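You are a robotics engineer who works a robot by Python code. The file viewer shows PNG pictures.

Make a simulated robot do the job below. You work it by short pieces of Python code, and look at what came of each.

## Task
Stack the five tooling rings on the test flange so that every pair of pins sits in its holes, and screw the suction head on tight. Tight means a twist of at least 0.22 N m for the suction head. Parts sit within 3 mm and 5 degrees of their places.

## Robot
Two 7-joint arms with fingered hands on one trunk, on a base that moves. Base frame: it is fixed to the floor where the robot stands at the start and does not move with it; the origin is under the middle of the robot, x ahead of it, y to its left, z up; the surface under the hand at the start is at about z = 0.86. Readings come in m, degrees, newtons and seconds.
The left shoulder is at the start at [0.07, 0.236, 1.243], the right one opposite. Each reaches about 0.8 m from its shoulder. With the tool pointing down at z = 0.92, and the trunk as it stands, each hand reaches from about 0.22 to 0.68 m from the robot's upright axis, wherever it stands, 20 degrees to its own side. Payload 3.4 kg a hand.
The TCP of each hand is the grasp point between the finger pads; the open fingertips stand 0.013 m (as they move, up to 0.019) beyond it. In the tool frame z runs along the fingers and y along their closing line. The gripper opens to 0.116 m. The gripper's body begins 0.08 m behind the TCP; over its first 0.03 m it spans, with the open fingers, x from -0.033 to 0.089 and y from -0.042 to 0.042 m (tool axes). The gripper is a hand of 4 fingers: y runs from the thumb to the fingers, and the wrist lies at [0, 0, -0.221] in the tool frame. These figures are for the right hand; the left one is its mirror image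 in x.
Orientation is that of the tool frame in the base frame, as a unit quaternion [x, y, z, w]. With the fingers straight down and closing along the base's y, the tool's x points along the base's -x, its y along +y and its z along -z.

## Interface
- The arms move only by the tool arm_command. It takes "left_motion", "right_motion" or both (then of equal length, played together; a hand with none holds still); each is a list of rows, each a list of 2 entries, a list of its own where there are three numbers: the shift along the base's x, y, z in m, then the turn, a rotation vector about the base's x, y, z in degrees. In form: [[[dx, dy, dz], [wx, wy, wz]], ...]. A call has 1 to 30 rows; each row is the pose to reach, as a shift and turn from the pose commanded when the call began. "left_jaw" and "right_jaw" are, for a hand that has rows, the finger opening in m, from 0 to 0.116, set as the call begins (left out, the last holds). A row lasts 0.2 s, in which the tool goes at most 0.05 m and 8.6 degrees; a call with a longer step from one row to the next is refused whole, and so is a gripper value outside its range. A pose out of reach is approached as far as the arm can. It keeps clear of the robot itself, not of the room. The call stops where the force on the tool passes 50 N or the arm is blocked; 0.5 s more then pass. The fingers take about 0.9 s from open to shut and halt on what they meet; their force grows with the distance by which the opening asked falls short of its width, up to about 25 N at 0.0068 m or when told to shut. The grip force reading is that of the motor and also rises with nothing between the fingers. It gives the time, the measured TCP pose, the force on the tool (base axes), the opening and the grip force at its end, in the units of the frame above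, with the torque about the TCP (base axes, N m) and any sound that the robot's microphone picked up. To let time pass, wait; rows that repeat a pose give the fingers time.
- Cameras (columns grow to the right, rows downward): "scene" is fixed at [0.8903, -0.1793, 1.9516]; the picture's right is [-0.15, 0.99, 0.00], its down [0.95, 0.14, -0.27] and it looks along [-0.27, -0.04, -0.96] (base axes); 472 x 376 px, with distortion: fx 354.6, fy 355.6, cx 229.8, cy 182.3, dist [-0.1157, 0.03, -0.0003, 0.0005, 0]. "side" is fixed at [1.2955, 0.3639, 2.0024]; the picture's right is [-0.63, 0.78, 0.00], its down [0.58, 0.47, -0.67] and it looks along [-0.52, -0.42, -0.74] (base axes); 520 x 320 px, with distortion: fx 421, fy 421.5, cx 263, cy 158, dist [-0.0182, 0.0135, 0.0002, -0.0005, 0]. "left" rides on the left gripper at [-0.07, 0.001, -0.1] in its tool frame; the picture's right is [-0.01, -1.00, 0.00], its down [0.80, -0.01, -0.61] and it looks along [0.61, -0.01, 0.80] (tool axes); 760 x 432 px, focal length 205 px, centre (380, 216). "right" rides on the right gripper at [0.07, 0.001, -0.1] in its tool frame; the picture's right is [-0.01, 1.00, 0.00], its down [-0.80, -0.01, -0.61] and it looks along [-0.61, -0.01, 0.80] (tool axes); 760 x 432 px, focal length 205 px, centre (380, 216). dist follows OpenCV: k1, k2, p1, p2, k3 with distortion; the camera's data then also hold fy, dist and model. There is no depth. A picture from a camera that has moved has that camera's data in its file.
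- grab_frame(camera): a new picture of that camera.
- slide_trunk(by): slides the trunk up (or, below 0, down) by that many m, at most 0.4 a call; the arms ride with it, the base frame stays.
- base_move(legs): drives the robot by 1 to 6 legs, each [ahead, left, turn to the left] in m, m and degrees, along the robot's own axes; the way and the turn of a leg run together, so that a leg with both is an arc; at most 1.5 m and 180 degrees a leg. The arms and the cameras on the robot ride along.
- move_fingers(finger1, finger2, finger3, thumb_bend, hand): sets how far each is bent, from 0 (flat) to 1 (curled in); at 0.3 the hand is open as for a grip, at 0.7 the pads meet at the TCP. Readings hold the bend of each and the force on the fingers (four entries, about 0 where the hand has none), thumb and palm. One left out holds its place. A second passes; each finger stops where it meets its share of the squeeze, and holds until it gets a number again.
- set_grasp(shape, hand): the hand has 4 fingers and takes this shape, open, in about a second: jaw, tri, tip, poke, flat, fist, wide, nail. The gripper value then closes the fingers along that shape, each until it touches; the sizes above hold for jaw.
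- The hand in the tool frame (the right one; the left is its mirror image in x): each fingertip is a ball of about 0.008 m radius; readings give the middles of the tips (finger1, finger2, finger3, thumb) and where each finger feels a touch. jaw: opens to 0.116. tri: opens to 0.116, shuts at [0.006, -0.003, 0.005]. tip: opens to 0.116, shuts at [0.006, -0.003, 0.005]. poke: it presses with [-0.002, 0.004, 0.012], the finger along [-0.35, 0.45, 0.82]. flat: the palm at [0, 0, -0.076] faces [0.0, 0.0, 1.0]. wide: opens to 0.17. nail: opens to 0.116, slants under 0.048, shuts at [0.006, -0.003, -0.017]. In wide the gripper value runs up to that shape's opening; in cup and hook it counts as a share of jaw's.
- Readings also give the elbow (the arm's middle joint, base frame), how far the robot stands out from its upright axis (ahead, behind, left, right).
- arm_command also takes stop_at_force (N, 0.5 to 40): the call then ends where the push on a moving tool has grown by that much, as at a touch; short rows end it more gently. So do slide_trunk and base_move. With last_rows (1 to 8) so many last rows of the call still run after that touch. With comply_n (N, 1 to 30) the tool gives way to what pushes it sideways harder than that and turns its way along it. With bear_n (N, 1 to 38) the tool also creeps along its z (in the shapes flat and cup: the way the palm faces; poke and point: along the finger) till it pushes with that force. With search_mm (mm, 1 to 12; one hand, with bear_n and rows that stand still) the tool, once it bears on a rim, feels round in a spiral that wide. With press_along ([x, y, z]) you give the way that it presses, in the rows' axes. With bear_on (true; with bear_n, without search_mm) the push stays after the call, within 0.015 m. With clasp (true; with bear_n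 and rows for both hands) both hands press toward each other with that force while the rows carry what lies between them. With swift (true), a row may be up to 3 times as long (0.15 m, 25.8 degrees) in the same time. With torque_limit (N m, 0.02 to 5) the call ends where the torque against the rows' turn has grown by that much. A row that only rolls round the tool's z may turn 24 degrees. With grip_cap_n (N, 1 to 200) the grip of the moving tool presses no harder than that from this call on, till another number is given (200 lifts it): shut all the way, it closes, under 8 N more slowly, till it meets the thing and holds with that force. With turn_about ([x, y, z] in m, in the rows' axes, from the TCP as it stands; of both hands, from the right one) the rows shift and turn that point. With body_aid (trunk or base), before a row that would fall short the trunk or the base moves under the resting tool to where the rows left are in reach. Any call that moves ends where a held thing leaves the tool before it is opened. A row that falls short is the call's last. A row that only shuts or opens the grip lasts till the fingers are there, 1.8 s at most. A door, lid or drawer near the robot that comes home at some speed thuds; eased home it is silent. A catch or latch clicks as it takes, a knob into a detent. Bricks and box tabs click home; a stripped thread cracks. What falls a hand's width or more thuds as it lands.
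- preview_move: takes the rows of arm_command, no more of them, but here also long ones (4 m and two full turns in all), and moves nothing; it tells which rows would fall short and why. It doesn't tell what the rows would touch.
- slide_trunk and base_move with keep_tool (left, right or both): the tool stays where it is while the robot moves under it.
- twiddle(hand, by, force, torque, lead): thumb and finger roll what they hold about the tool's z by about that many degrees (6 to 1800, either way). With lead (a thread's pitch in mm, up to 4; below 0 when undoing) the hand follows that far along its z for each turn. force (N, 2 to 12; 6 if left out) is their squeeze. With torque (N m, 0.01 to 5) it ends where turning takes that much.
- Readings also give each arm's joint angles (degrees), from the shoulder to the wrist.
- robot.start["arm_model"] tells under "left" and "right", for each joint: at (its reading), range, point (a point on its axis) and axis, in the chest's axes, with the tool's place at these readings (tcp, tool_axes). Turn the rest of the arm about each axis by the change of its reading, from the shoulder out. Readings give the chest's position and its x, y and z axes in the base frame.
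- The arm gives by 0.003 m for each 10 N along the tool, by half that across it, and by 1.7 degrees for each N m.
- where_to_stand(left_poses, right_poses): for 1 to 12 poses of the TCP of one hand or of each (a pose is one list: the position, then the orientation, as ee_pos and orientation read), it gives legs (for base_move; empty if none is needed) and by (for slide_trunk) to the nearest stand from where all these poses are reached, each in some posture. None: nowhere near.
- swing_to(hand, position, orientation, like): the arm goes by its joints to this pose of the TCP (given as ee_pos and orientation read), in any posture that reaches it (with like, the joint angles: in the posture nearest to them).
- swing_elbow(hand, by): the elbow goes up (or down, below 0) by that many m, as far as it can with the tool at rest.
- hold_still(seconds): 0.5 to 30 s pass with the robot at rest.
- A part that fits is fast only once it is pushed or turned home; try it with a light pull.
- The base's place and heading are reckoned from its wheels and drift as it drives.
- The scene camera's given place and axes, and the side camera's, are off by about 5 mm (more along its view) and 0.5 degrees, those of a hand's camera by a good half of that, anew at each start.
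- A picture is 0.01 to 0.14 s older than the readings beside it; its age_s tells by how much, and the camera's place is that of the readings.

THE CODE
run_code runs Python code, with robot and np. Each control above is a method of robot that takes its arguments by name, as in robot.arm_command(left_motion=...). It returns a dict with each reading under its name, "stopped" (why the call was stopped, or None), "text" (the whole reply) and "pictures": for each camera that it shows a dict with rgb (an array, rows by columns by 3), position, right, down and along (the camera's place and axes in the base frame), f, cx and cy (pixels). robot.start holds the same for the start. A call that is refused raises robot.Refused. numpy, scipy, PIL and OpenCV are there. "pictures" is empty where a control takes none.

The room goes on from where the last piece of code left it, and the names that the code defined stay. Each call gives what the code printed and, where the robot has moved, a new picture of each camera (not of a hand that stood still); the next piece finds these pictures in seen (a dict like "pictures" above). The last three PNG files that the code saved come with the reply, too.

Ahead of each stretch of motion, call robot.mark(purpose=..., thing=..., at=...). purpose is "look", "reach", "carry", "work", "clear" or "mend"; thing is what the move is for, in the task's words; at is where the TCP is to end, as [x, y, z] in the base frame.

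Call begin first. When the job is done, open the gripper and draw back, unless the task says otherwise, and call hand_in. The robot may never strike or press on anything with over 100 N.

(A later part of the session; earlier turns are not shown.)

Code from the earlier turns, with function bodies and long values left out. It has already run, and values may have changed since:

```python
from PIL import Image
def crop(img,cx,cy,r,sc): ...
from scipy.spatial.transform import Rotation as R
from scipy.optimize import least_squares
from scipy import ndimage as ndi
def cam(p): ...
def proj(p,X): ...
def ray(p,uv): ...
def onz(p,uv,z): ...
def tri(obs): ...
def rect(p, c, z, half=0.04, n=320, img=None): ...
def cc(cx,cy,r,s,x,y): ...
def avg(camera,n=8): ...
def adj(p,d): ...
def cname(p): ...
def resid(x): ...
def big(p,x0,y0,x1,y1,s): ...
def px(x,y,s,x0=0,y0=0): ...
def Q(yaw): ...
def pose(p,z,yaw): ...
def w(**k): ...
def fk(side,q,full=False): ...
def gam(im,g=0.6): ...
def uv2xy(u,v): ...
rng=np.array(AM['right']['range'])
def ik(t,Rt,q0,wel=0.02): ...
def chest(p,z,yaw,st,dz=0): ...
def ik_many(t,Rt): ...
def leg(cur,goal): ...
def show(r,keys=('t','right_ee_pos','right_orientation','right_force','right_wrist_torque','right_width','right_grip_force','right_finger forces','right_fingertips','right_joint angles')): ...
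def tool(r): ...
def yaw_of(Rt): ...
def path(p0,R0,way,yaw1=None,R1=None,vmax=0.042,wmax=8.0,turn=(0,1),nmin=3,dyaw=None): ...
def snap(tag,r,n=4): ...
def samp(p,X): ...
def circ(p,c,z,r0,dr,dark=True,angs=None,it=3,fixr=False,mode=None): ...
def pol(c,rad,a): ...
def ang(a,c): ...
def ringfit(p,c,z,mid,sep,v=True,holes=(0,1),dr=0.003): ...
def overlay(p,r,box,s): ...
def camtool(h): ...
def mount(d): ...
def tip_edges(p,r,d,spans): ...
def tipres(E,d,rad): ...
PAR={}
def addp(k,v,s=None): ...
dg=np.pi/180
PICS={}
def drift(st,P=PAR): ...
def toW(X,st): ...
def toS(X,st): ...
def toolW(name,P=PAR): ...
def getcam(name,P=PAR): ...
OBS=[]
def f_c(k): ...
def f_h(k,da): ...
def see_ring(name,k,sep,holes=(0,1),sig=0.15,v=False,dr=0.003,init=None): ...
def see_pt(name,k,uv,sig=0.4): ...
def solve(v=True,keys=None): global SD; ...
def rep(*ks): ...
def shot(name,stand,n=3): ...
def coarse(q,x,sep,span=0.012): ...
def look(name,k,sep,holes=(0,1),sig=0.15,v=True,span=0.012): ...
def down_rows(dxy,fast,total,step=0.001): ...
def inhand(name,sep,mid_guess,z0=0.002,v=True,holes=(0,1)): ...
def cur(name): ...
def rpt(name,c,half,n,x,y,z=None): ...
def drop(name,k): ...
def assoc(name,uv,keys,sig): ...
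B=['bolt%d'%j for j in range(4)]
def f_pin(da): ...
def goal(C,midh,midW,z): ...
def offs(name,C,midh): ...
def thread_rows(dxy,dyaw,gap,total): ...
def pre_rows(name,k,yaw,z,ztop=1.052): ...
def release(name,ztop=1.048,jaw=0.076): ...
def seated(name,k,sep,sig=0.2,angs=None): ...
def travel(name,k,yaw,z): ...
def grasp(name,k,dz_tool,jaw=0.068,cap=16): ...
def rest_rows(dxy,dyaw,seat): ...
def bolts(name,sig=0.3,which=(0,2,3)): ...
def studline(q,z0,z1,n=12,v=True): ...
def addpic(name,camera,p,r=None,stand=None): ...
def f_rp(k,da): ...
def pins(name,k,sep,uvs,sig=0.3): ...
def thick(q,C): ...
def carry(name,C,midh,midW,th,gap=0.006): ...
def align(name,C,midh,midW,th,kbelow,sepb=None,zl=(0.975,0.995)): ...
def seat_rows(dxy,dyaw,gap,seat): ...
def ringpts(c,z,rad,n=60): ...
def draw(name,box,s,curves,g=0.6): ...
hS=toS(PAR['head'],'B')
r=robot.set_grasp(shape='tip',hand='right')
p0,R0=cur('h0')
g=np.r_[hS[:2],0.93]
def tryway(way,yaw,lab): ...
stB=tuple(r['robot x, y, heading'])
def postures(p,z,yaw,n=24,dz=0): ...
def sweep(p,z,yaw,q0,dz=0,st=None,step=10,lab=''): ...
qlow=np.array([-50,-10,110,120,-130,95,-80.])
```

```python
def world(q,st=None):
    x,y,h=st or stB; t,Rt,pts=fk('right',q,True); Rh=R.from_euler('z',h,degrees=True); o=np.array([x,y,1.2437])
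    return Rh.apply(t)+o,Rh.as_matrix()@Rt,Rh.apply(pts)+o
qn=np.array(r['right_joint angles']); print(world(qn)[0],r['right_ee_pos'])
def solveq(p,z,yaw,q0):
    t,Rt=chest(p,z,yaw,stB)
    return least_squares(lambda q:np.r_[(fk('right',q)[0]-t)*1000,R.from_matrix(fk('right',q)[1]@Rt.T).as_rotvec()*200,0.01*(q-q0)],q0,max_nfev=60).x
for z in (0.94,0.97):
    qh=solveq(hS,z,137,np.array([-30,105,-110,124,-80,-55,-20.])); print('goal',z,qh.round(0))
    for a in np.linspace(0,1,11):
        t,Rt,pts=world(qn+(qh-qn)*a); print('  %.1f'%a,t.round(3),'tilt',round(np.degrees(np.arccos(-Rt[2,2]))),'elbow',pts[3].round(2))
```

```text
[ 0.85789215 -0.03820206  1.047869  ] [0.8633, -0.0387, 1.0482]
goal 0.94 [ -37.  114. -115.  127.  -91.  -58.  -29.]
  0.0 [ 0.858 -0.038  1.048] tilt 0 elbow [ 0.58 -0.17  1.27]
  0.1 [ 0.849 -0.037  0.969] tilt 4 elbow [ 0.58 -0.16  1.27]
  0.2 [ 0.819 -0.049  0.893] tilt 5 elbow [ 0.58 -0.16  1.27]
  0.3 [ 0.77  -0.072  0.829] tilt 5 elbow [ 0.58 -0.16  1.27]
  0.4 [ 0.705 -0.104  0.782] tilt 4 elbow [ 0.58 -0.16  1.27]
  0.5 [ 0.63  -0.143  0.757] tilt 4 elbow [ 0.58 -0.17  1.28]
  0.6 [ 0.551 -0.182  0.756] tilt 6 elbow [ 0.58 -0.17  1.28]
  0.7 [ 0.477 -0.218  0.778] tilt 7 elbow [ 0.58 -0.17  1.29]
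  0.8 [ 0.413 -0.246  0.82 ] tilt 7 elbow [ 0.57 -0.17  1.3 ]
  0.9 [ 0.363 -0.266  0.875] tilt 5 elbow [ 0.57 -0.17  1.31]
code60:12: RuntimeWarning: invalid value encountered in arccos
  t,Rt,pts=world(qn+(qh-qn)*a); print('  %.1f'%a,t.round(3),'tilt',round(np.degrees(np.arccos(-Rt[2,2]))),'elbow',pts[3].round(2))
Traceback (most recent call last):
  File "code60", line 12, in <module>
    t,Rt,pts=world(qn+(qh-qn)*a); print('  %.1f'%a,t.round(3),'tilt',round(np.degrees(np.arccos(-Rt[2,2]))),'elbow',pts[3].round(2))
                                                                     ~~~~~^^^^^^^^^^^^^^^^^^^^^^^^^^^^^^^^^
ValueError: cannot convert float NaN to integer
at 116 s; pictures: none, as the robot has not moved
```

```python
def best(p,z,yaw,q0,st):
    t,Rt=chest(p,z,yaw,st); mid=rng.mean(1); half=(rng[:,1]-rng[:,0])/2
    f=lambda q:np.r_[(fk('right',q)[0]-t)*1000,R.from_matrix(fk('right',q)[1]@Rt.T).as_rotvec()*200,3*np.exp(-np.minimum(q-rng[:,0],rng[:,1]-q)/12)]
    s=least_squares(f,q0,max_nfev=100); q=s.x
    return 'q %s margin %d err %.1f elbow %s'%(q.round(0),np.min(np.minimum(q-rng[:,0],rng[:,1]-q)),np.linalg.norm(s.fun[:6]),fk('right',q,True)[2][3].round(2))
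sS=toS(PAR['stud'],'B')
for h,vs in [(20,0.18),(15,0.18),(15,0.22),(10,0.2),(10,0.24)]:
    th=np.radians(h+21); off=np.array([0.067*np.cos(th)+0.235*np.sin(th),0.067*np.sin(th)-0.235*np.cos(th)])
    st=(*uv2xy(0.118,vs-off[1]),h); print(np.round(st,3))
    print('  head  ',best(hS,0.876,137,np.array([-50,5,80,110,-125,90,-60.]),st))
    print('  flange',best(sS,1.06,137,np.array([-20,100,10,60,-80,80,-20.]),st))
```

```text
[ 0.222  0.25  20.   ]
  head   q [ -49.   -6.   87.  114. -130.  100. -101.] margin 15 err 0.0 elbow [-0.14 -0.24 -0.18]
  flange q [-47. 126.  24.  69. -56.  75. -31.] margin 19 err 0.0 elbow [ 0.21 -0.45  0.1 ]
[ 0.229  0.266 15.   ]
  head   q [ -49.    0.   83.  113. -130.  100. -100.] margin 15 err 0.0 elbow [-0.14 -0.26 -0.18]
  flange q [-53. 133.  29.  64. -53.  75. -34.] margin 12 err 0.1 elbow [ 0.24 -0.43  0.1 ]
[ 0.243  0.304 15.   ]
  head   q [ -49.    5.   86.  104. -130.  100. -105.] margin 15 err 0.0 elbow [-0.13 -0.29 -0.18]
  flange q [-49. 128.  25.  66. -55.  75. -37.] margin 17 err 0.0 elbow [ 0.22 -0.44  0.1 ]
[ 0.242  0.3   10.   ]
  head   q [ -49.    9.   80.  108. -130.  100. -100.] margin 15 err 0.0 elbow [-0.13 -0.3  -0.18]
  flange q [-57. 137.  31.  59. -51.  76. -39.] margin 8 err 0.1 elbow [ 0.26 -0.41  0.09]
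[ 0.256  0.338 10.   ]
  head   q [ -48.   14.   83.   98. -130.   99. -106.] margin 16 err 0.0 elbow [-0.12 -0.33 -0.18]
  flange q [-53. 133.  27.  61. -51.  75. -42.] margin 12 err 0.1 elbow [ 0.24 -0.43  0.1 ]
at 116 s; pictures: none, as the robot has not moved
```

```python
robot.mark(purpose='reach',thing='suction head',at=[float(hS[0]),float(hS[1]),0.876])
L=leg(r['robot x, y, heading'],(0.238,0.290,17)); print(L)
r=robot.base_move(legs=[L]); show(r); print(r['robot x, y, heading'])
addp('D_C',PAR['D_B'].copy(),[.012,.012,1*dg])
shot('h1','C'); stB=tuple(r['robot x, y, heading'])
Image.fromarray(gam(rect(getcam('h1'),PAR['redP'],PAR['redP'][2],0.06,600))).save('c2.png')
```

```text
[0.09619847060854826, 0.08608621375694035, -18.4]
stopped: None
  t 118.3
  right_ee_pos [0.8131, -0.1218, 1.0489]
  right_orientation [0.864, -0.503, 0.0, 0.001]
  right_force [0.0, 0.5, 0.0]
  right_wrist_torque [0.04, 0.0, 0.03]
  right_width 0.1152
  right_grip_force 0.1
  right_finger forces [0.1, 0.0, 0.0, 0.0, 0.1, 0.0]
  right_fingertips [[0.019, 0.0656, 0.0053], [-0.0187, 0.0663, 0.0044], [-0.0194, -0.0661, 0.0043], [0.0187, -0.0663, 0.0046]]
  right_joint angles [-44.3, 98.1, 42.4, 79.6, -84.1, 88.8, -17.3]
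[0.2407, 0.2907, 16.9]
h1 cam-vs-reading mm [-0.9  1.4  1.1] deg [-0.06  0.02  0.14] yaw 119.59 tilt [-0.06 -0.1 ]
at 118 s; pictures: scene, right, left, side, c2.png
```

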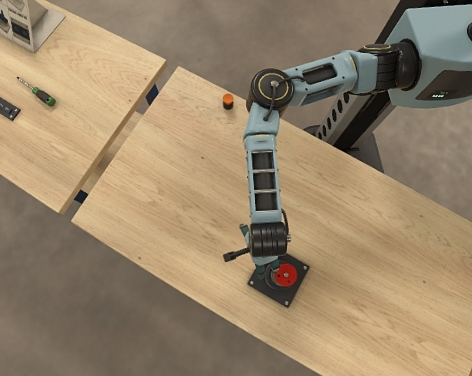

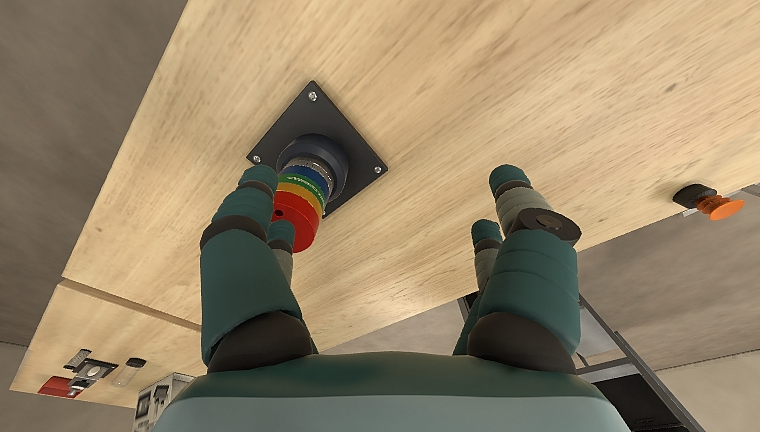

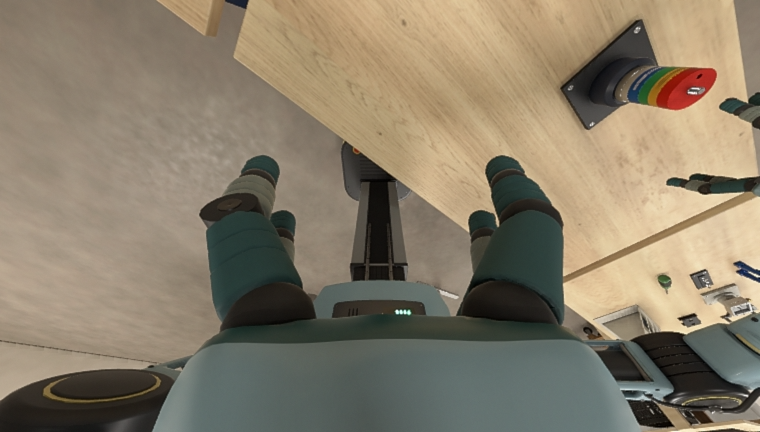

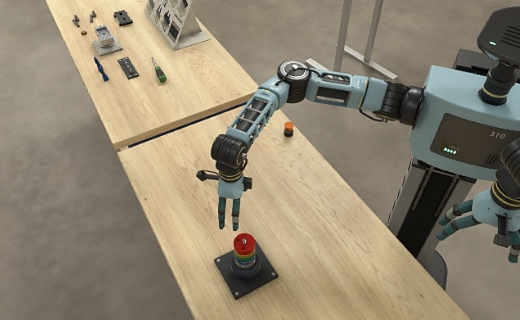

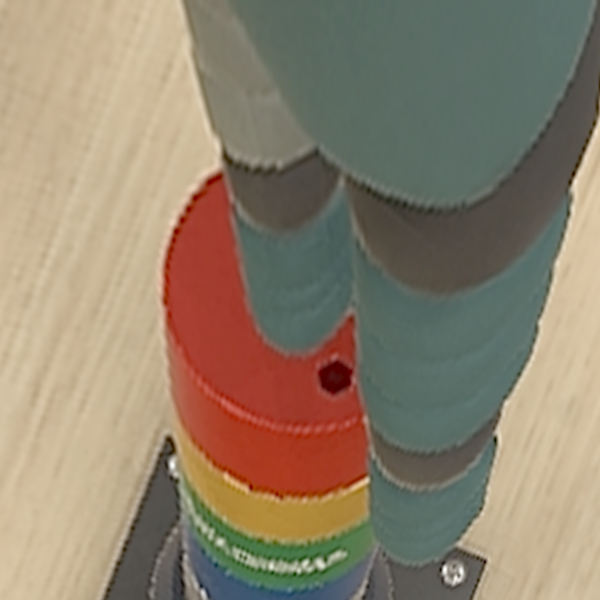

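```python
for uv in [(312.5,96.5),(257,159),(378,169.5)]: assoc('h1',uv,B,0.7)
solve(v=False); bolts('h1')
def cupfit(name,k='head',sig=0.25,z=None,c0=None,dr=0.003,angs=None):
    q=getcam(name); x=PAR[k] if c0 is None else c0
    c,rr,e,_=circ(q,x,x[2],0.018,dr,dark=False,angs=angs); print('cup',((c-PAR[k][:3])*1000).round(1),round(rr*1000,2),round(e,2))
    return c,rr,proj(q,c)
Image.fromarray(gam(big(PICS['h1']['p'],665,170,755,235,9))).save('c1.png')
see_pt('h1','head',(727,209.5),0.8)
solve(); rep('D_B','D_C','head','stud')
hS=toS(PAR['head'],'C'); sS=toS(PAR['stud'],'C'); print(hS,sS,proj(getcam('h1'),PAR['head']))
p0,R0=cur('h1'); g=np.r_[hS[:2],0.93]
rwh=tryway([[0.72,-0.16,1.04],[0.55,-0.225,0.99],[0.37,-0.27,0.955],g],120,'direct')
_=tryway([[0.72,-0.16,1.02],[0.55,-0.225,0.96],[0.37,-0.27,0.94],g],120,'low')
_=tryway([[0.72,-0.17,1.03],[0.55,-0.25,0.97],[0.38,-0.285,0.945],g],137,'low137')
```

```text
h1 bolt3 1.69 | h1 bolt2 1.54 | h1 bolt0 0.85 | bolt0 [ 0.3 -0.2] 4.6 | bolt2 [1.1 0.2] 4.6 | bolt3 [ 0.4 -0. ] 4.3 | 
rms 0.41 worst [('Sright', 'green', [2.2, -0.5]), ('g5', 'greenP', [0.2, 1.8]), ('Sscene', 'yellow', [-0.3, -1.3]), ('Sscene', 'red', [-0.7, 1.3])]
D_B [-0.4  2.2] [-0.21] +- [1.2 1.3] [0.09]
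D_C [-1.4  3.8] [-0.41] +- [1.5 2.2] [0.16]
head [ 328.9 -276.1  908. ] [] +- [1.  1.  1.1] []
stud [ 864.   -38.9 1022.8] [] +- [1.2 1.2 0.8] []
[ 0.33232279 -0.27819251  0.9079685 ] [ 0.86566051 -0.03707281  1.02279175] [726.43006429 209.38676922]
direct 120 14 every row is in reach
low 120 14 every row is in reach
low137 137 15 every row is in reach
at 118 s; pictures: scene, side, c1.png
```

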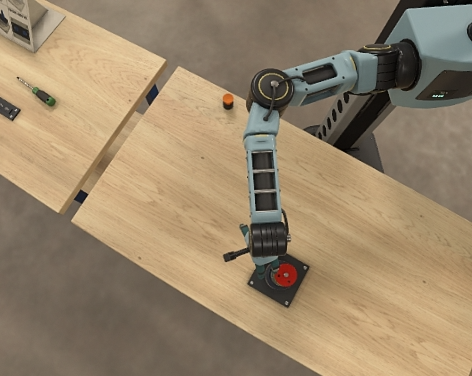

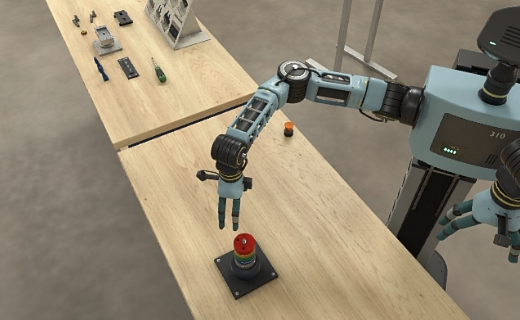

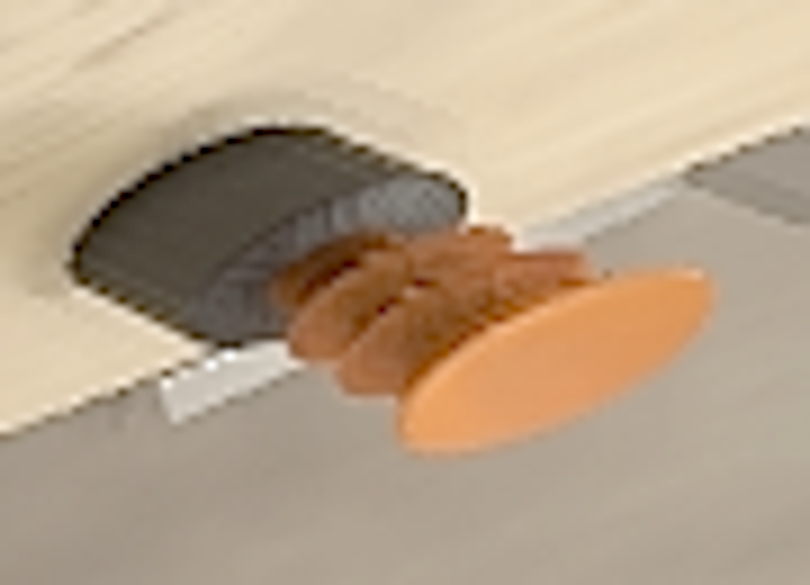

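```python
robot.mark(purpose='reach',thing='suction head',at=[float(hS[0]),float(hS[1]),0.876])
r=robot.arm_command(right_motion=rwh,right_jaw=0.058); show(r); print(r['right_elbow'],r['right_bend'])
shot('h2','C')
Image.fromarray(gam(rect(getcam('h2'),PAR['head'],PAR['head'][2],0.04,640))).save('c1.png')
```

```text
stopped: None
  t 122.5
  right_ee_pos [0.3313, -0.2796, 0.9315]
  right_orientation [0.864, -0.503, 0.0, 0.001]
  right_force [0.0, 0.5, 0.1]
  right_wrist_torque [0.01, 0.0, 0.0]
  right_width 0.0575
  right_grip_force 0.1
  right_finger forces [0.0, 0.0, 0.0, 0.1, 0.0, 0.0]
  right_fingertips [[0.0186, 0.0376, 0.0059], [-0.0196, 0.0373, 0.0053], [-0.0183, -0.0368, 0.0049], [0.0189, -0.0375, 0.0048]]
  right_joint angles [-59.5, 3.2, 88.7, 110.4, -118.9, 100.5, -81.2]
[0.1661, -0.0262, 1.112] [0.5, 0.5, 0.5, 0.5]
h2 cam-vs-reading mm [ 0.4  1.  -2.4] deg [-0.08  0.02  0.03] yaw 119.59 tilt [-0.06 -0.1 ]
at 122 s; pictures: scene, right, side, c1.png
```

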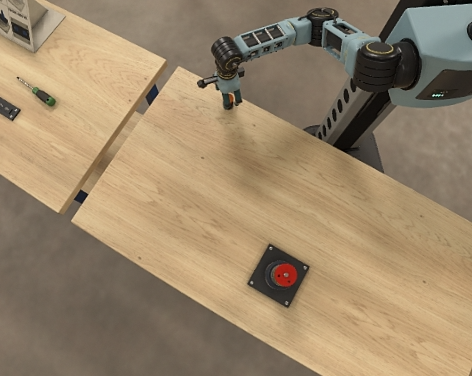

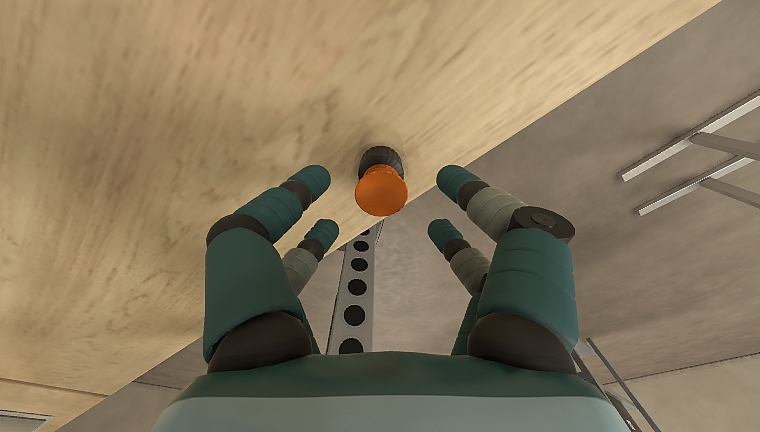

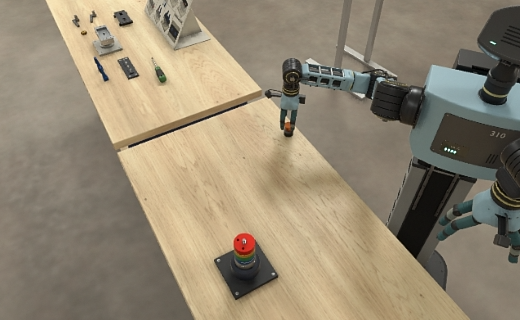

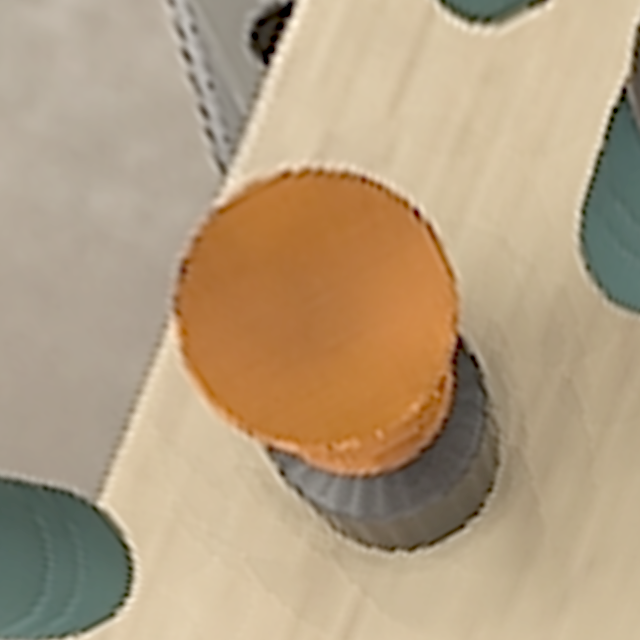

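```python
c,rr,uv=cupfit('h2',angs=list(range(-10,235,5))); see_pt('h2','head',uv,0.2); solve(); rep('head','n_h2')
q=getcam('h2'); H=PAR['head']
c,rr,uv=cupfit('h2',angs=list(range(-10,235,5)))
cb,rb,e,_=circ(q,H,0.8595,0.017,0.003,angs=list(range(-125,10,5))); print('base foot',((cb-H)*1000).round(1),rb,e)
t,Rt=toolW('h2'); print('head top in tool',(Rt.T@(H-t)*1000).round(1))
cur_=[(ringpts(H,0.8595,0.017),(255,0,0)),(ringpts(H,0.8795,0.017),(0,255,0)),(ringpts(H,H[2],0.0177),(0,0,255))]
Image.fromarray(draw('h2',(340,135,425,225),9,cur_,0.5)).save('c1.png')
```

```text
cup [-0.5  1.3  0. ] 17.71 0.09
rms 0.41 worst [('Sright', 'green', [2.2, -0.5]), ('g5', 'greenP', [0.2, 1.8]), ('Sscene', 'yellow', [-0.3, -1.3]), ('Sscene', 'red', [-0.7, 1.3])]
head [ 328.9 -276.1  908.1] [] +- [1.  1.  1.1] []
n_h2 [ 0.1 -0.3 -0.2] [-0. -0. -0.] +- [0.8 0.8 0.9] [0.1 0.1 0.1]
cup [0. 0. 0.] 17.65 0.09
base foot [ -0.5   0.7 -48.6] 0.017952393467967016 0.06917014339653457
head top in tool [-1.3 -1.  20.9]
at 122 s; pictures: c1.png
```

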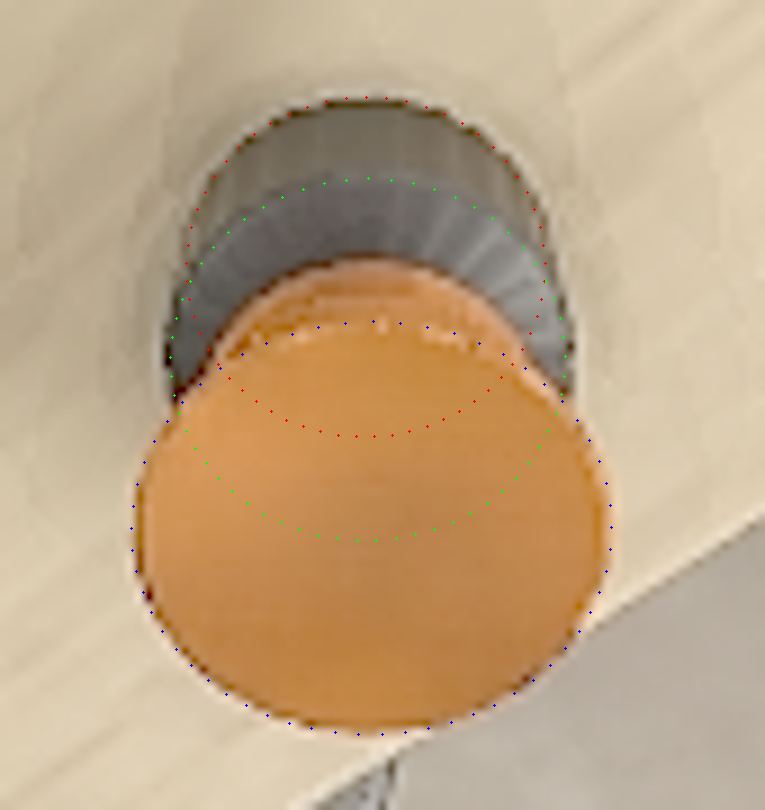

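```python
t,Rt=toolW('h2'); d=(PAR['head']-t)@drift('C')[0]; d[2]=0.8757-t[2]; print(d)
rows=[[[float(d[0]*b),float(d[1]*b),float(d[2]*a)],[0,0,0]] for a,b in zip([0.15,0.45,0.72,0.9,1.0],[0.7,1,1,1,1])]
pv=robot.preview_move(right_motion=rows)['text']; assert pv.startswith('every row'),pv
r=robot.arm_command(right_motion=rows,right_jaw=0.044); print(r['stopped'],r['right_ee_pos'],r['right_force'],r['right_finger forces'],r['right_fingertips'])
shot('h3','C')
def toolcam(name):
    m=mount(PAR['m_right']); m['rgb']=PICS[name]['p']['rgb']; F=np.diag([-1.,1,-1])
    q=dict(m); q['position']=F@m['position']
    for k in('right','down','along'): q[k]=F@m[k]
    return q
def headin(name,z0,c0=(0,0),v=True):
    """cup's top in the hand (fwd,left,up); its radius gives the depth"""
    q=toolcam(name); c,rr,e,_=circ(q,[c0[0],c0[1],z0],z0,0.0177,0.005,dark=False,angs=list(range(-120,121,5)),it=4)
    o=q['position']; C=o+(c-o)*0.01765/rr
    if v: print('cup in hand',(C*1000).round(2),'r %.2f e %.2f'%(rr*1000,e))
    return C,q
Ch,q=headin('h3',0.0324)
assert r['stopped'] is None and np.linalg.norm(Ch[:2])<0.003
r=robot.arm_command(right_motion=[[[0,0,0],[0,0,0]]],right_jaw=0.0,grip_cap_n=12); show(r); print(r.get('right_touch'),r['right_bend'])
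shot('h4','C'); Ch,q=headin('h4',0.0324)
Image.fromarray(gam(big(PICS['h4']['p'],300,140,470,320,5))).save('c1.png')
```

```text
[ 0.00023197  0.0015584  -0.05328408]
None [0.3326, -0.2767, 0.8771] [0.1, -0.6, 0.2] [0.0, 0.0, 0.0, 0.0, 0.0, 0.0] [[0.019, 0.0306, 0.0044], [-0.0193, 0.0298, 0.0055], [-0.0187, -0.0302, 0.0044], [0.0188, -0.0296, 0.0042]]
h3 cam-vs-reading mm [-0.3  0.6 -0.8] deg [0.03 0.05 0.1 ] yaw 119.59 tilt [-0.06 -0.1 ]
cup in hand [-1.3   1.03 32.47] r 17.67 e 0.14
stopped: None
  t 125.7
  right_ee_pos [0.3326, -0.2767, 0.877]
  right_orientation [0.864, -0.503, 0.0, 0.001]
  right_force [0.5, 0.2, 0.7]
  right_wrist_torque [-0.01, -0.02, -0.03]
  right_width 0.0154
  right_grip_force 12.0
  right_finger forces [8.3, 12.2, 7.9, 0.0, 11.4, 0.0]
  right_fingertips [[0.0191, 0.0147, 0.0023], [-0.0193, 0.0133, 0.0038], [-0.0192, -0.013, 0.0035], [0.0192, -0.0123, 0.0025]]
  right_joint angles [-55.9, 1.7, 82.6, 106.5, -124.5, 93.9, -83.4]
[[0.0133, 0.0107, 0.0034], [-0.0147, 0.0094, 0.0039], [-0.0147, -0.0089, 0.0028], [0.0158, -0.0089, 0.0032]] [0.66, 0.66, 0.67, 0.65]
h4 cam-vs-reading mm [-0.3  0.7 -0.9] deg [-0.    0.04  0.1 ] yaw 119.59 tilt [-0.06 -0.1 ]
cup in hand [-1.73  0.9  34.07] r 18.12 e 0.12
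at 126 s; pictures: scene, right, side, c1.png
```

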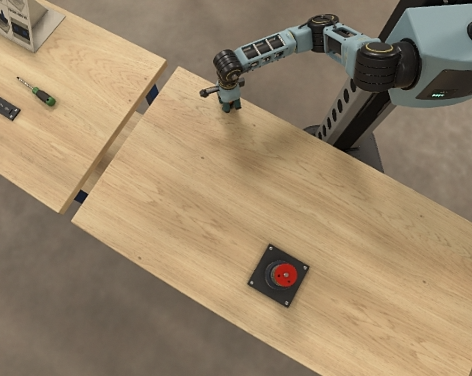

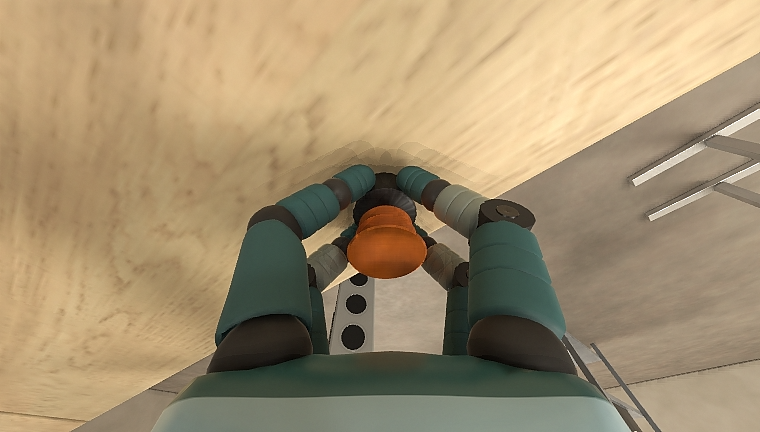

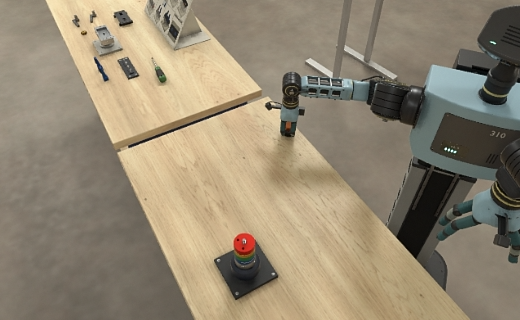

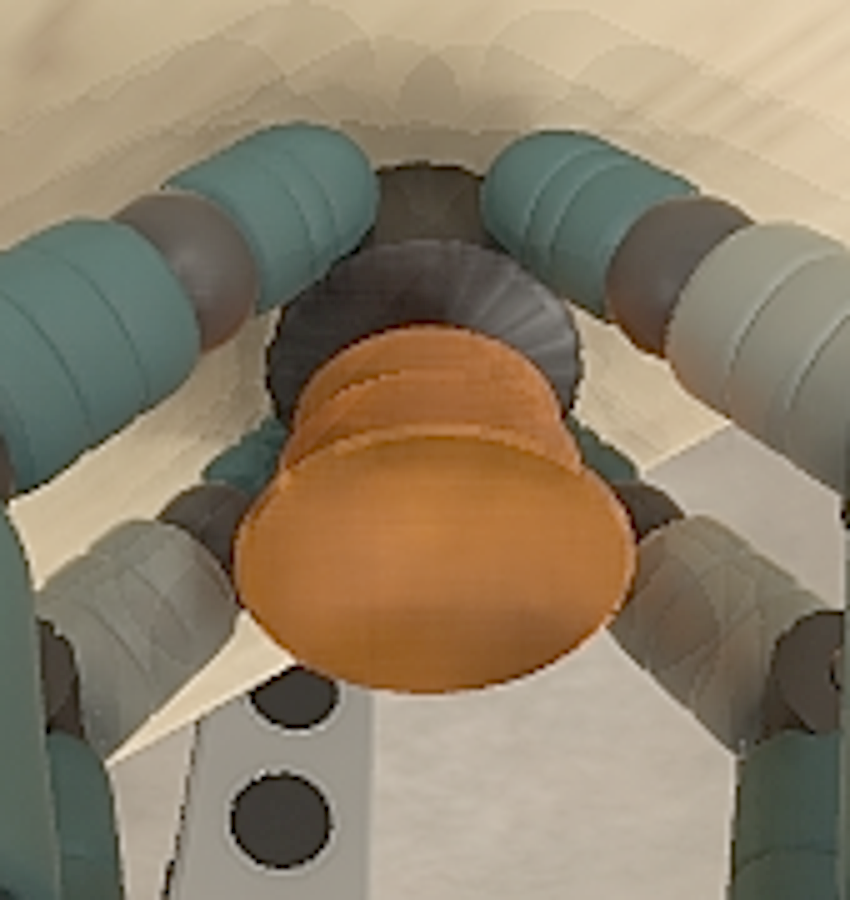

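```python
tips=np.array(r['right_fingertips']); print(tips.mean(0))
p0,R0=cur('h4'); sS=toS(PAR['stud'],'C'); YH=228
Chb=np.array([-0.0002,0.0007]); o=R.from_euler('z',YH,degrees=True).apply([*Chb,0])
z=sS[2]+0.006+0.0167; g=np.array([sS[0]-o[0],sS[1]-o[1],z]); d=g[:2]-p0[:2]; u=d/np.linalg.norm(d)
way=[p0+[0,0,0.02],[*(p0[:2]+0.35*d),p0[2]+0.6*(z+0.024-p0[2])],[*(g[:2]-0.08*u),z+0.024],[*(g[:2]-0.012*u),z+0.020],g+[0,0,0.011]]
rw=[[[0,0,0.003],[0,0,0]]]+path(p0,R0,way,yaw1=YH,turn=(0.12,0.95),vmax=0.04,wmax=8.4)
e=rw[-1]; rw+=[[[e[0][0],e[0][1],e[0][2]-a],e[1]] for a in(0.007,0.011)]
pv=robot.preview_move(right_motion=rw)['text']; print(len(rw),pv); assert pv.startswith('every row')
robot.mark(purpose='carry',thing='suction head',at=[float(g[0]),float(g[1]),1.037])
r=robot.arm_command(right_motion=rw); show(r); print(r.get('right_touch'),[l for l in r['text'].splitlines() if 'allow' in l])
shot('h5','C'); Ch,q=headin('h5',0.033)
bolts('h5',which=range(4))
addpic('Lh5','left',avg('left',4),None,'C')
Image.fromarray(gam(big(PICS['h5']['p'],290,30,480,300,4))).save('c1.png')
Image.fromarray(gam(big(PICS['Lh5']['p'],630,20,760,150,8))).save('c2.png')
```

```text
[-5.000e-05  6.750e-04  3.025e-03]
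23 every row is in reach
right fingertips at the last pose, as now bent (base frame): [[0.889, -0.033, 1.043], [0.863, -0.061, 1.042], [0.843, -0.043, 1.042], [0.869, -0.015, 1.043]]
stopped: None
  t 131.3
  right_ee_pos [0.8659, -0.0367, 1.0461]
  right_orientation [0.913, 0.407, -0.001, -0.002]
  right_force [-0.2, -0.5, -0.1]
  right_wrist_torque [0.0, 0.0, 0.02]
  right_width 0.015
  right_grip_force 12.0
  right_finger forces [12.9, 15.2, 12.3, 0.0, 14.3, 0.1]
  right_fingertips [[0.0189, 0.0129, 0.0032], [-0.019, 0.0128, 0.004], [-0.0189, -0.0128, 0.0025], [0.0208, -0.0116, 0.0025]]
  right_joint angles [-52.8, 119.1, 37.1, 70.8, -66.9, 78.3, -121.6]
[[0.0146, 0.0095, 0.0015], [-0.0149, 0.0101, 0.0046], [-0.0147, -0.0086, 0.0032], [0.0151, -0.0106, 0.0024]] ["right joints allow a turn about the tool's z of: [310.0, -50.0]"]
h5 cam-vs-reading mm [-2.  -1.4 -1.3] deg [-0.02  0.08  0.22] yaw -131.95 tilt [-0.2   0.16]
cup in hand [-1.74  0.07 34.32] r 18.03 e 0.10
bolt1 [-2.2 -1.4] 4.7 | bolt2 [-1.7 -1.4] 4.7 | bolt3 [-2.4 -1.5] 4.6 |
at 131 s; pictures: scene, right, side, c1.png, c2.png
```

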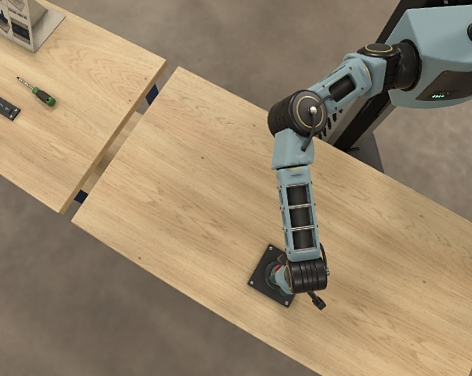

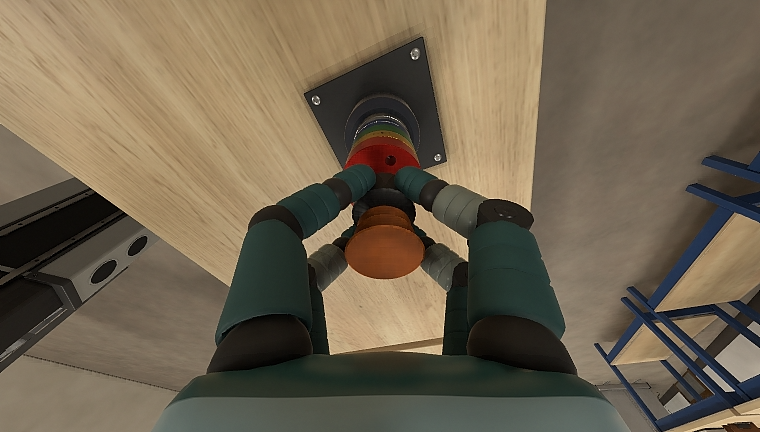

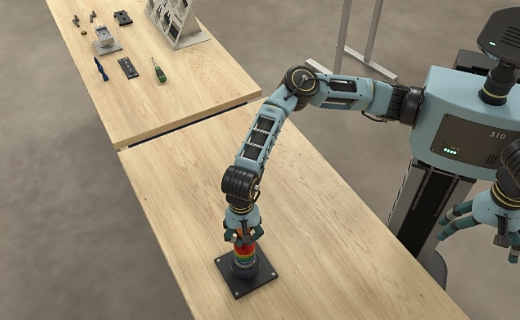

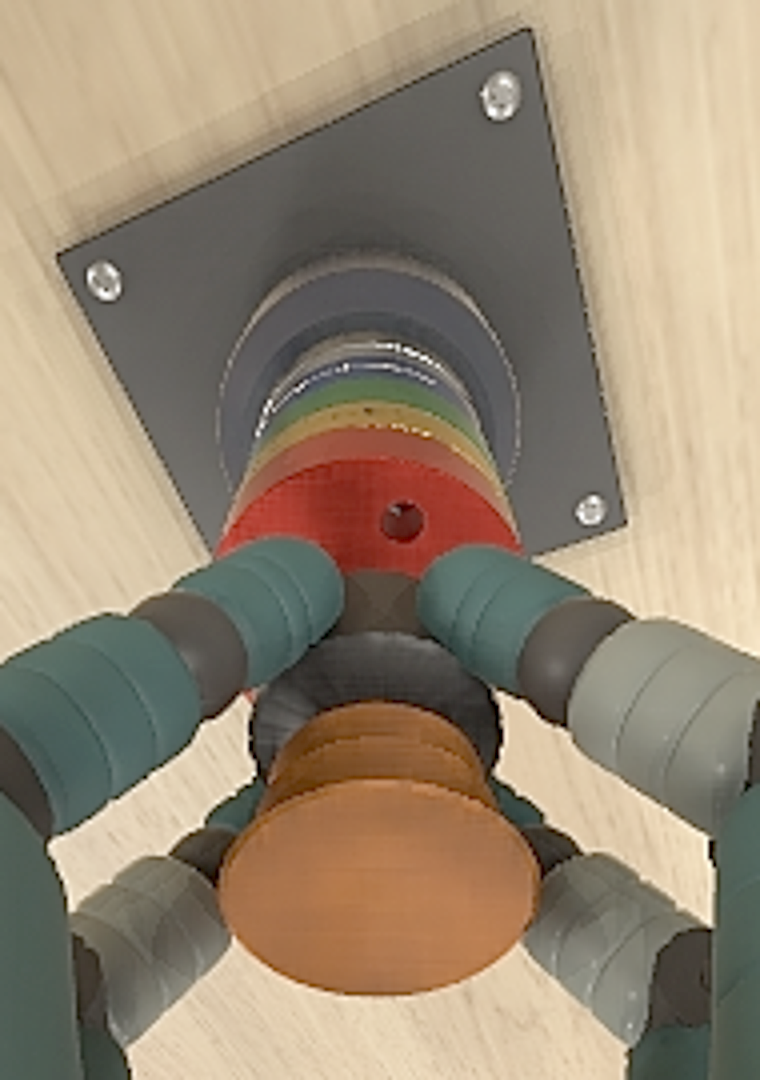

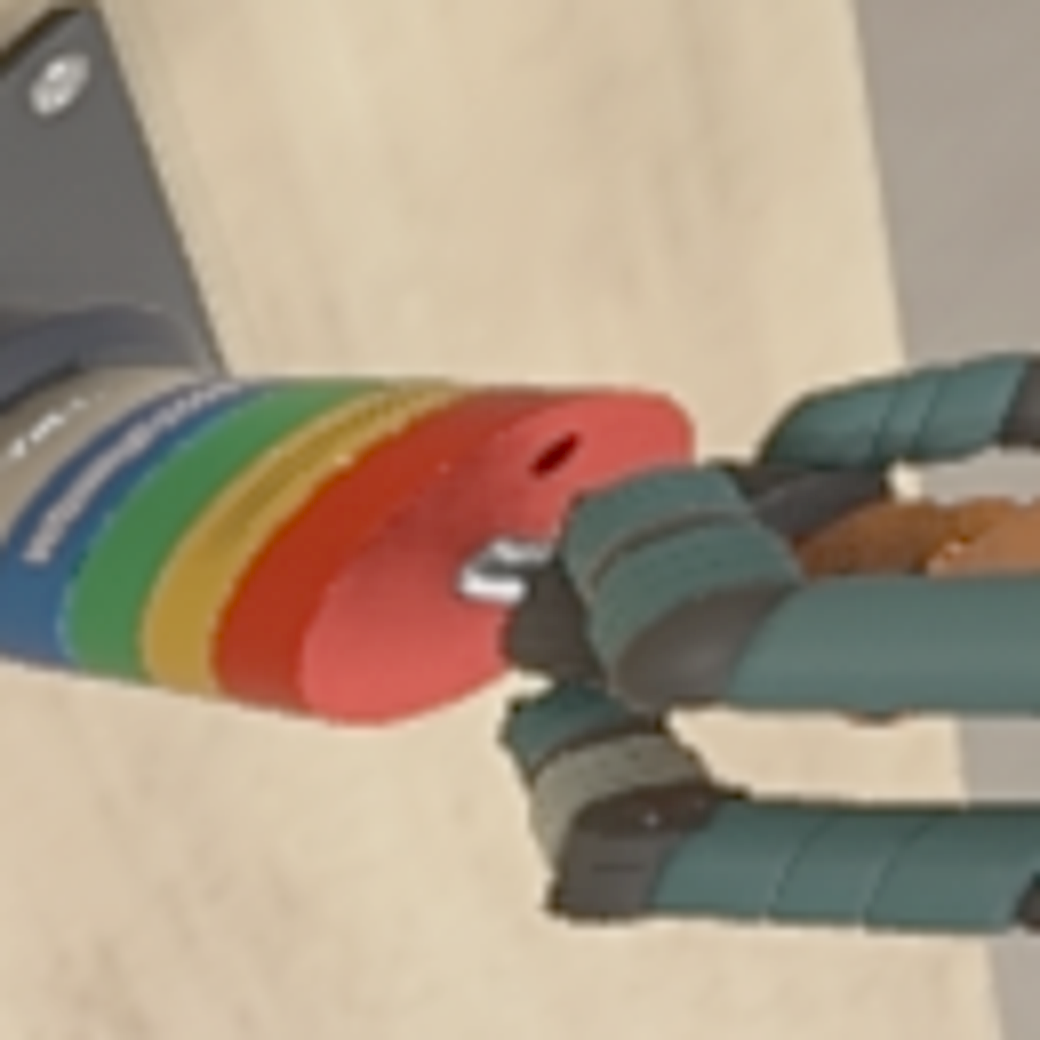

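```python
from scipy.signal import find_peaks
for n in ['h3','h4','h5']:
    q=toolcam(n); im=q['rgb'].astype(float)
    col=im[:,382:388].mean(1); yy=np.arange(160,290,0.1); v=np.stack([ndi.map_coordinates(col[:,c],[yy],order=3) for c in range(3)],-1)
    g=ndi.gaussian_filter1d(np.linalg.norm(np.gradient(v,axis=0),axis=1),3); pk,_=find_peaks(g,prominence=0.06*g.max())
    print(n,'edges rows',[(round(yy[i],1),round(g[i],1)) for i in pk])
    c0,r0_,e0,_=circ(q,[0,0,0.002],0.002,0.0177,0.003,angs=list(range(70,125,4))+list(range(235,290,4)),fixr=True); print('   base top, sides:',(c0*1000).round(2),e0)
    c1,r1_,e1,_=circ(q,[0,0,0.0322],0.0322,0.0177,0.004,dark=False,angs=list(range(-120,121,5))); print('   cup at 32.2:',(c1*1000).round(2),round(r1_*1000,2))
    c2,r2_,e2,_=circ(q,[0,0,-0.0167],-0.0167,0.0177,0.003,angs=list(range(160,201,3)),fixr=True); print('   foot at -16.7:',(c2*1000).round(2),e2)
q=getcam('h5'); x=PAR['redP']; h,rh,eh,_=circ(q,pol(x,0.0191,x[3]/dg+52.5)+[-0.002,-0.0014,0],x[2],0.0034,0.002); print(h,rh,eh)
OBS.append(('h5',f_h('redP',52.5),proj(q,h),0.2,'redP'))
solve(); rep('D_C','n_h5','m_right')
t,Rt=toolW('h5'); print('stud top in tool (x,y,z) mm',(Rt.T@(PAR['stud']-t)*1000).round(2),'tilt',np.degrees(Rt[:2,2]).round(2))
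```

```text
h3 edges rows [(np.float64(171.6), np.float64(10.9)), (np.float64(186.5), np.float64(2.1)), (np.float64(203.5), np.float64(12.4)), (np.float64(211.5), np.float64(2.6)), (np.float64(221.6), np.float64(3.4)), (np.float64(224.4), np.float64(3.8)), (np.float64(276.5), np.float64(18.9))]
   base top, sides: [-0.62  1.19  2.  ] 0.24075788508529788
   cup at 32.2: [-1.01  1.04 32.2 ] 17.72
   foot at -16.7: [  0.23   1.25 -16.7 ] 0.1408525081718504
h4 edges rows [(np.float64(165.4), np.float64(1.6)), (np.float64(172.2), np.float64(6.8)), (np.float64(187.5), np.float64(3.8)), (np.float64(204.8), np.float64(8.2)), (np.float64(213.6), np.float64(2.0)), (np.float64(224.7), np.float64(3.1)), (np.float64(226.5), np.float64(5.5)), (np.float64(278.5), np.float64(18.9))]
   base top, sides: [-0.43  0.95  2.  ] 0.33176094600646977
   cup at 32.2: [ 0.35  0.99 32.2 ] 18.18
   foot at -16.7: [  0.49   0.74 -16.7 ] 0.10796224775965445
h5 edges rows [(np.float64(172.4), np.float64(2.2)), (np.float64(187.6), np.float64(4.9)), (np.float64(205.4), np.float64(7.4)), (np.float64(213.6), np.float64(3.6)), (np.float64(224.5), np.float64(11.6)), (np.float64(278.6), np.float64(20.1))]
   base top, sides: [0.19 0.65 2.  ] 0.46279205825757935
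   cup at 32.2: [ 0.63  0.13 32.2 ] 18.24
   foot at -16.7: [  0.81   1.14 -16.7 ] 0.10016642635461356
[ 0.87763366 -0.0306477   1.01061444] 0.003607495734681812 0.07353466465556138
rms 0.41 worst [('Sright', 'green', [2.2, -0.5]), ('g5', 'greenP', [0.3, 1.8]), ('Sscene', 'yellow', [-0.3, -1.3]), ('Sscene', 'red', [-0.7, 1.3])]
D_C [-0.9  2.9] [-0.34] +- [1.3 1.6] [0.12]
n_h5 [ 1.2  0.6 -0.6] [0.   0.   0.02] +- [0.7 0.7 0.6] [0.09 0.09 0.09]
m_right [ 0.3 -3.9  5.4] [-0.23  0.21 -0.47] +- [0.3 0.2 0.7] [0.05 0.06 0.07]
stud top in tool (x,y,z) mm [-0.14 -0.06 21.29] tilt [-0.28  0.15]
at 131 s; pictures: none, as the robot has not moved
```

```python
zs=[0.0015,0.0035,0.005,0.006,0.007,0.008,0.009,0.010,0.011,0.012,0.013]
r=robot.arm_command(right_motion=[[[-0.001,0.0,-z],[0,0,0]] for z in zs],stop_at_force=3); show(r)
shot('h6','C'); bolts('h6',which=(1,2,3)); solve(v=False)
def state(name):
    t,Rt=toolW(name); s=Rt.T@(PAR['stud']-t)*1000; Ch,q=headin(name,0.0335,v=False)
    print('TCP',t.round(4),'stud top in tool',s.round(2),'cup in hand',(Ch*1000).round(2),'head bottom z %.4f'%(t[2]+Ch[2]-0.0489))
state('h5'); state('h6')
Image.fromarray(gam(big(avg('left',3),660,45,760,145,8))).save('c2.png')
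```

```text
stopped: stopped in row 9 (right hand): the force on the tool changed by as much as was asked; the commanded pose now lies on the row's line, as far along as the tool got
  t 133.6
  right_ee_pos [0.8648, -0.0385, 1.0383]
  right_orientation [0.913, 0.407, -0.001, -0.002]
  right_force [0.3, -0.5, -0.6]
  right_wrist_torque [0.01, 0.0, 0.0]
  right_width 0.0151
  right_grip_force 12.4
  right_finger forces [13.3, 15.7, 12.7, 0.0, 14.3, 0.0]
  right_fingertips [[0.0189, 0.0129, 0.0032], [-0.019, 0.0128, 0.004], [-0.0189, -0.0128, 0.0025], [0.0208, -0.0116, 0.0025]]
  right_joint angles [-53.3, 118.9, 36.7, 71.2, -67.0, 77.3, -121.5]
h6 cam-vs-reading mm [-1.2  2.5 -0.9] deg [-0.04  0.01  0.15] yaw -131.95 tilt [-0.2   0.16]
bolt1 [-0.3  1.7] 4.7 | bolt2 [-0.5  1.4] 4.2 | bolt3 [-0.5  1.7] 4.7 | 
TCP [ 0.864  -0.0389  1.0442] stud top in tool [-0.19 -0.05 21.36] cup in hand [-1.75  0.11 34.33] head bottom z 1.0297
TCP [ 0.8629 -0.0388  1.0376] stud top in tool [ 0.49  0.82 14.69] cup in hand [-1.78 -0.19 34.4 ] head bottom z 1.0231
at 134 s; pictures: scene, right, side, c2.png
```

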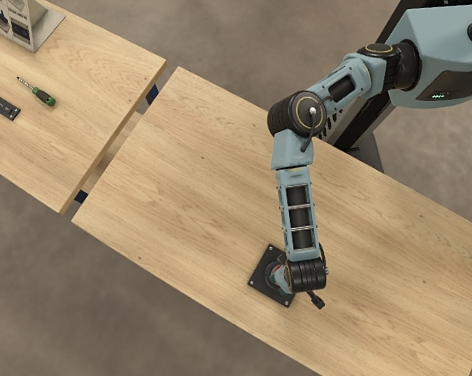

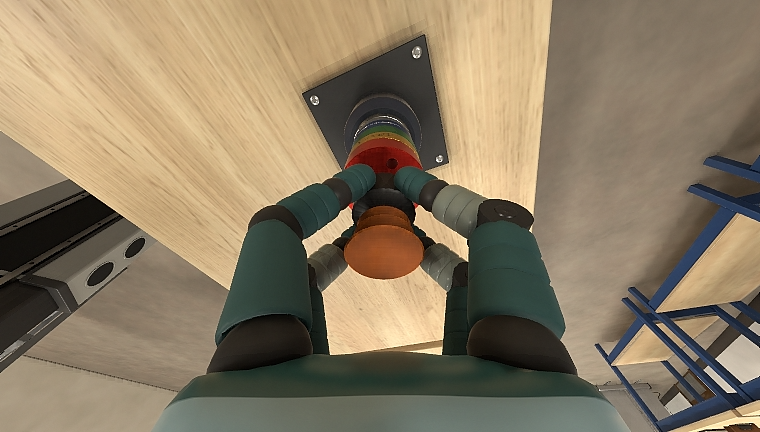

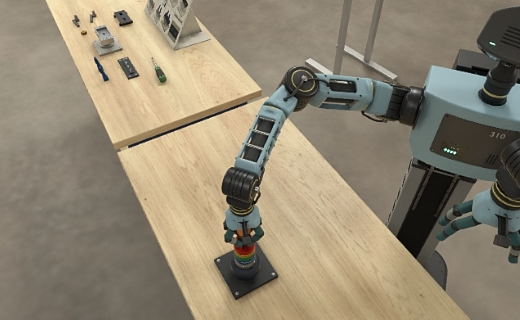

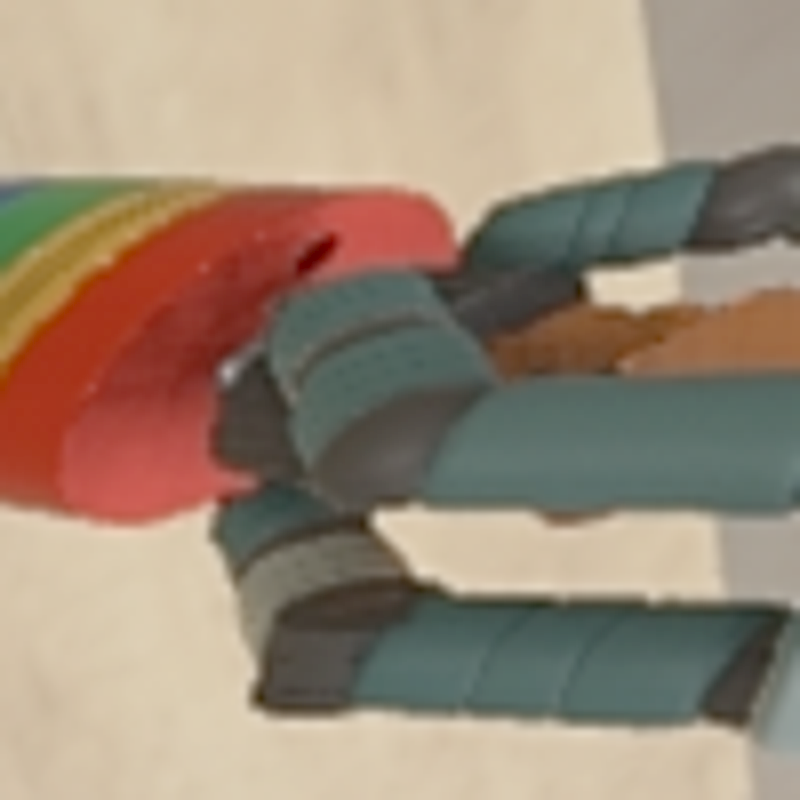

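```python
robot.mark(purpose='work',thing='suction head',at=[0.865,-0.037,1.026])
angs=[0,4,12,24,40]+list(range(60,281,20))+[292,298]
rows=[[[0,0,0],[0,0,-float(a)]] for a in angs]
try:
    r=robot.arm_command(right_motion=rows,bear_n=4,torque_limit=0.15,turn_about=[0.0007,0,0])
except robot.Refused as ex:
    print('refused',ex)
    r=robot.arm_command(right_motion=rows,bear_n=4,torque_limit=0.15)
print('\n'.join(l for l in r['text'].splitlines() if not l.startswith('left')))
shot('h7','C'); bolts('h7',which=range(4)); solve(v=False); state('h7')
Image.fromarray(gam(big(avg('left',3),660,45,760,145,8))).save('c2.png')
Image.fromarray(gam(big(PICS['h7']['p'],290,30,480,300,4))).save('c1.png')
```

```text
t: 138.0
right_ee_pos: [0.8654, -0.0377, 1.0311]
right_orientation: [0.574, 0.819, -0.001, -0.001]
right_force: [0.8, -2.3, 2.9]
right_wrist_torque: [-0.02, 0.03, 0.01]
right_width: 0.0151
right_grip_force: 11.7
right_shape: tip
right_bend: [0.67, 0.67, 0.68, 0.66]
right_finger forces: [16.5, 17.2, 15.2, 0.0, 12.6, 0.0]
right_fingertips: [[0.0189, 0.0129, 0.0032], [-0.0187, 0.0118, 0.0025], [-0.0189, -0.0128, 0.0025], [0.0208, -0.0116, 0.0025]]
right_touch: [[0.0147, 0.0098, 0.0023], [-0.0139, 0.0116, 0.0024], [-0.0151, -0.0094, 0.0014], [0.0153, -0.0089, 0.0028]]
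right_joint angles: [-44.3, 145.9, -8.2, 71.3, -20.5, 58.7, 157.2]
right_elbow: [0.5912, -0.0129, 1.3889]
right joints allow a turn about the tool's z of: [10.0, -350.0]
trunk travel left (down, up): [-0.756, 0.184]
robot x, y, heading: [0.2407, 0.2907, 16.9]
stands out: [0.57, 0.263, 0.293, 0.544]
chest position: [0.2429, 0.2887, 1.2495]
chest axes: [[0.9558, 0.294, -0.003], [-0.294, 0.9558, 0.0019], [0.0034, -0.0009, 1.0]]
h7 cam-vs-reading mm [-1.7 -2.8 -0.6] deg [-0.16 -0.06  0.05] yaw -70.05 tilt [-0.16 -0.03]
bolt0 [-1.2 -2.6] 4.6 | bolt1 [-0.9 -2.4] 4.6 | 
TCP [ 0.8634 -0.0403  1.0302] stud top in tool [1.18 0.64 7.27] cup in hand [-2.11  0.14 35.11] head bottom z 1.0164
at 138 s; pictures: scene, right, side, c2.png, c1.png
```

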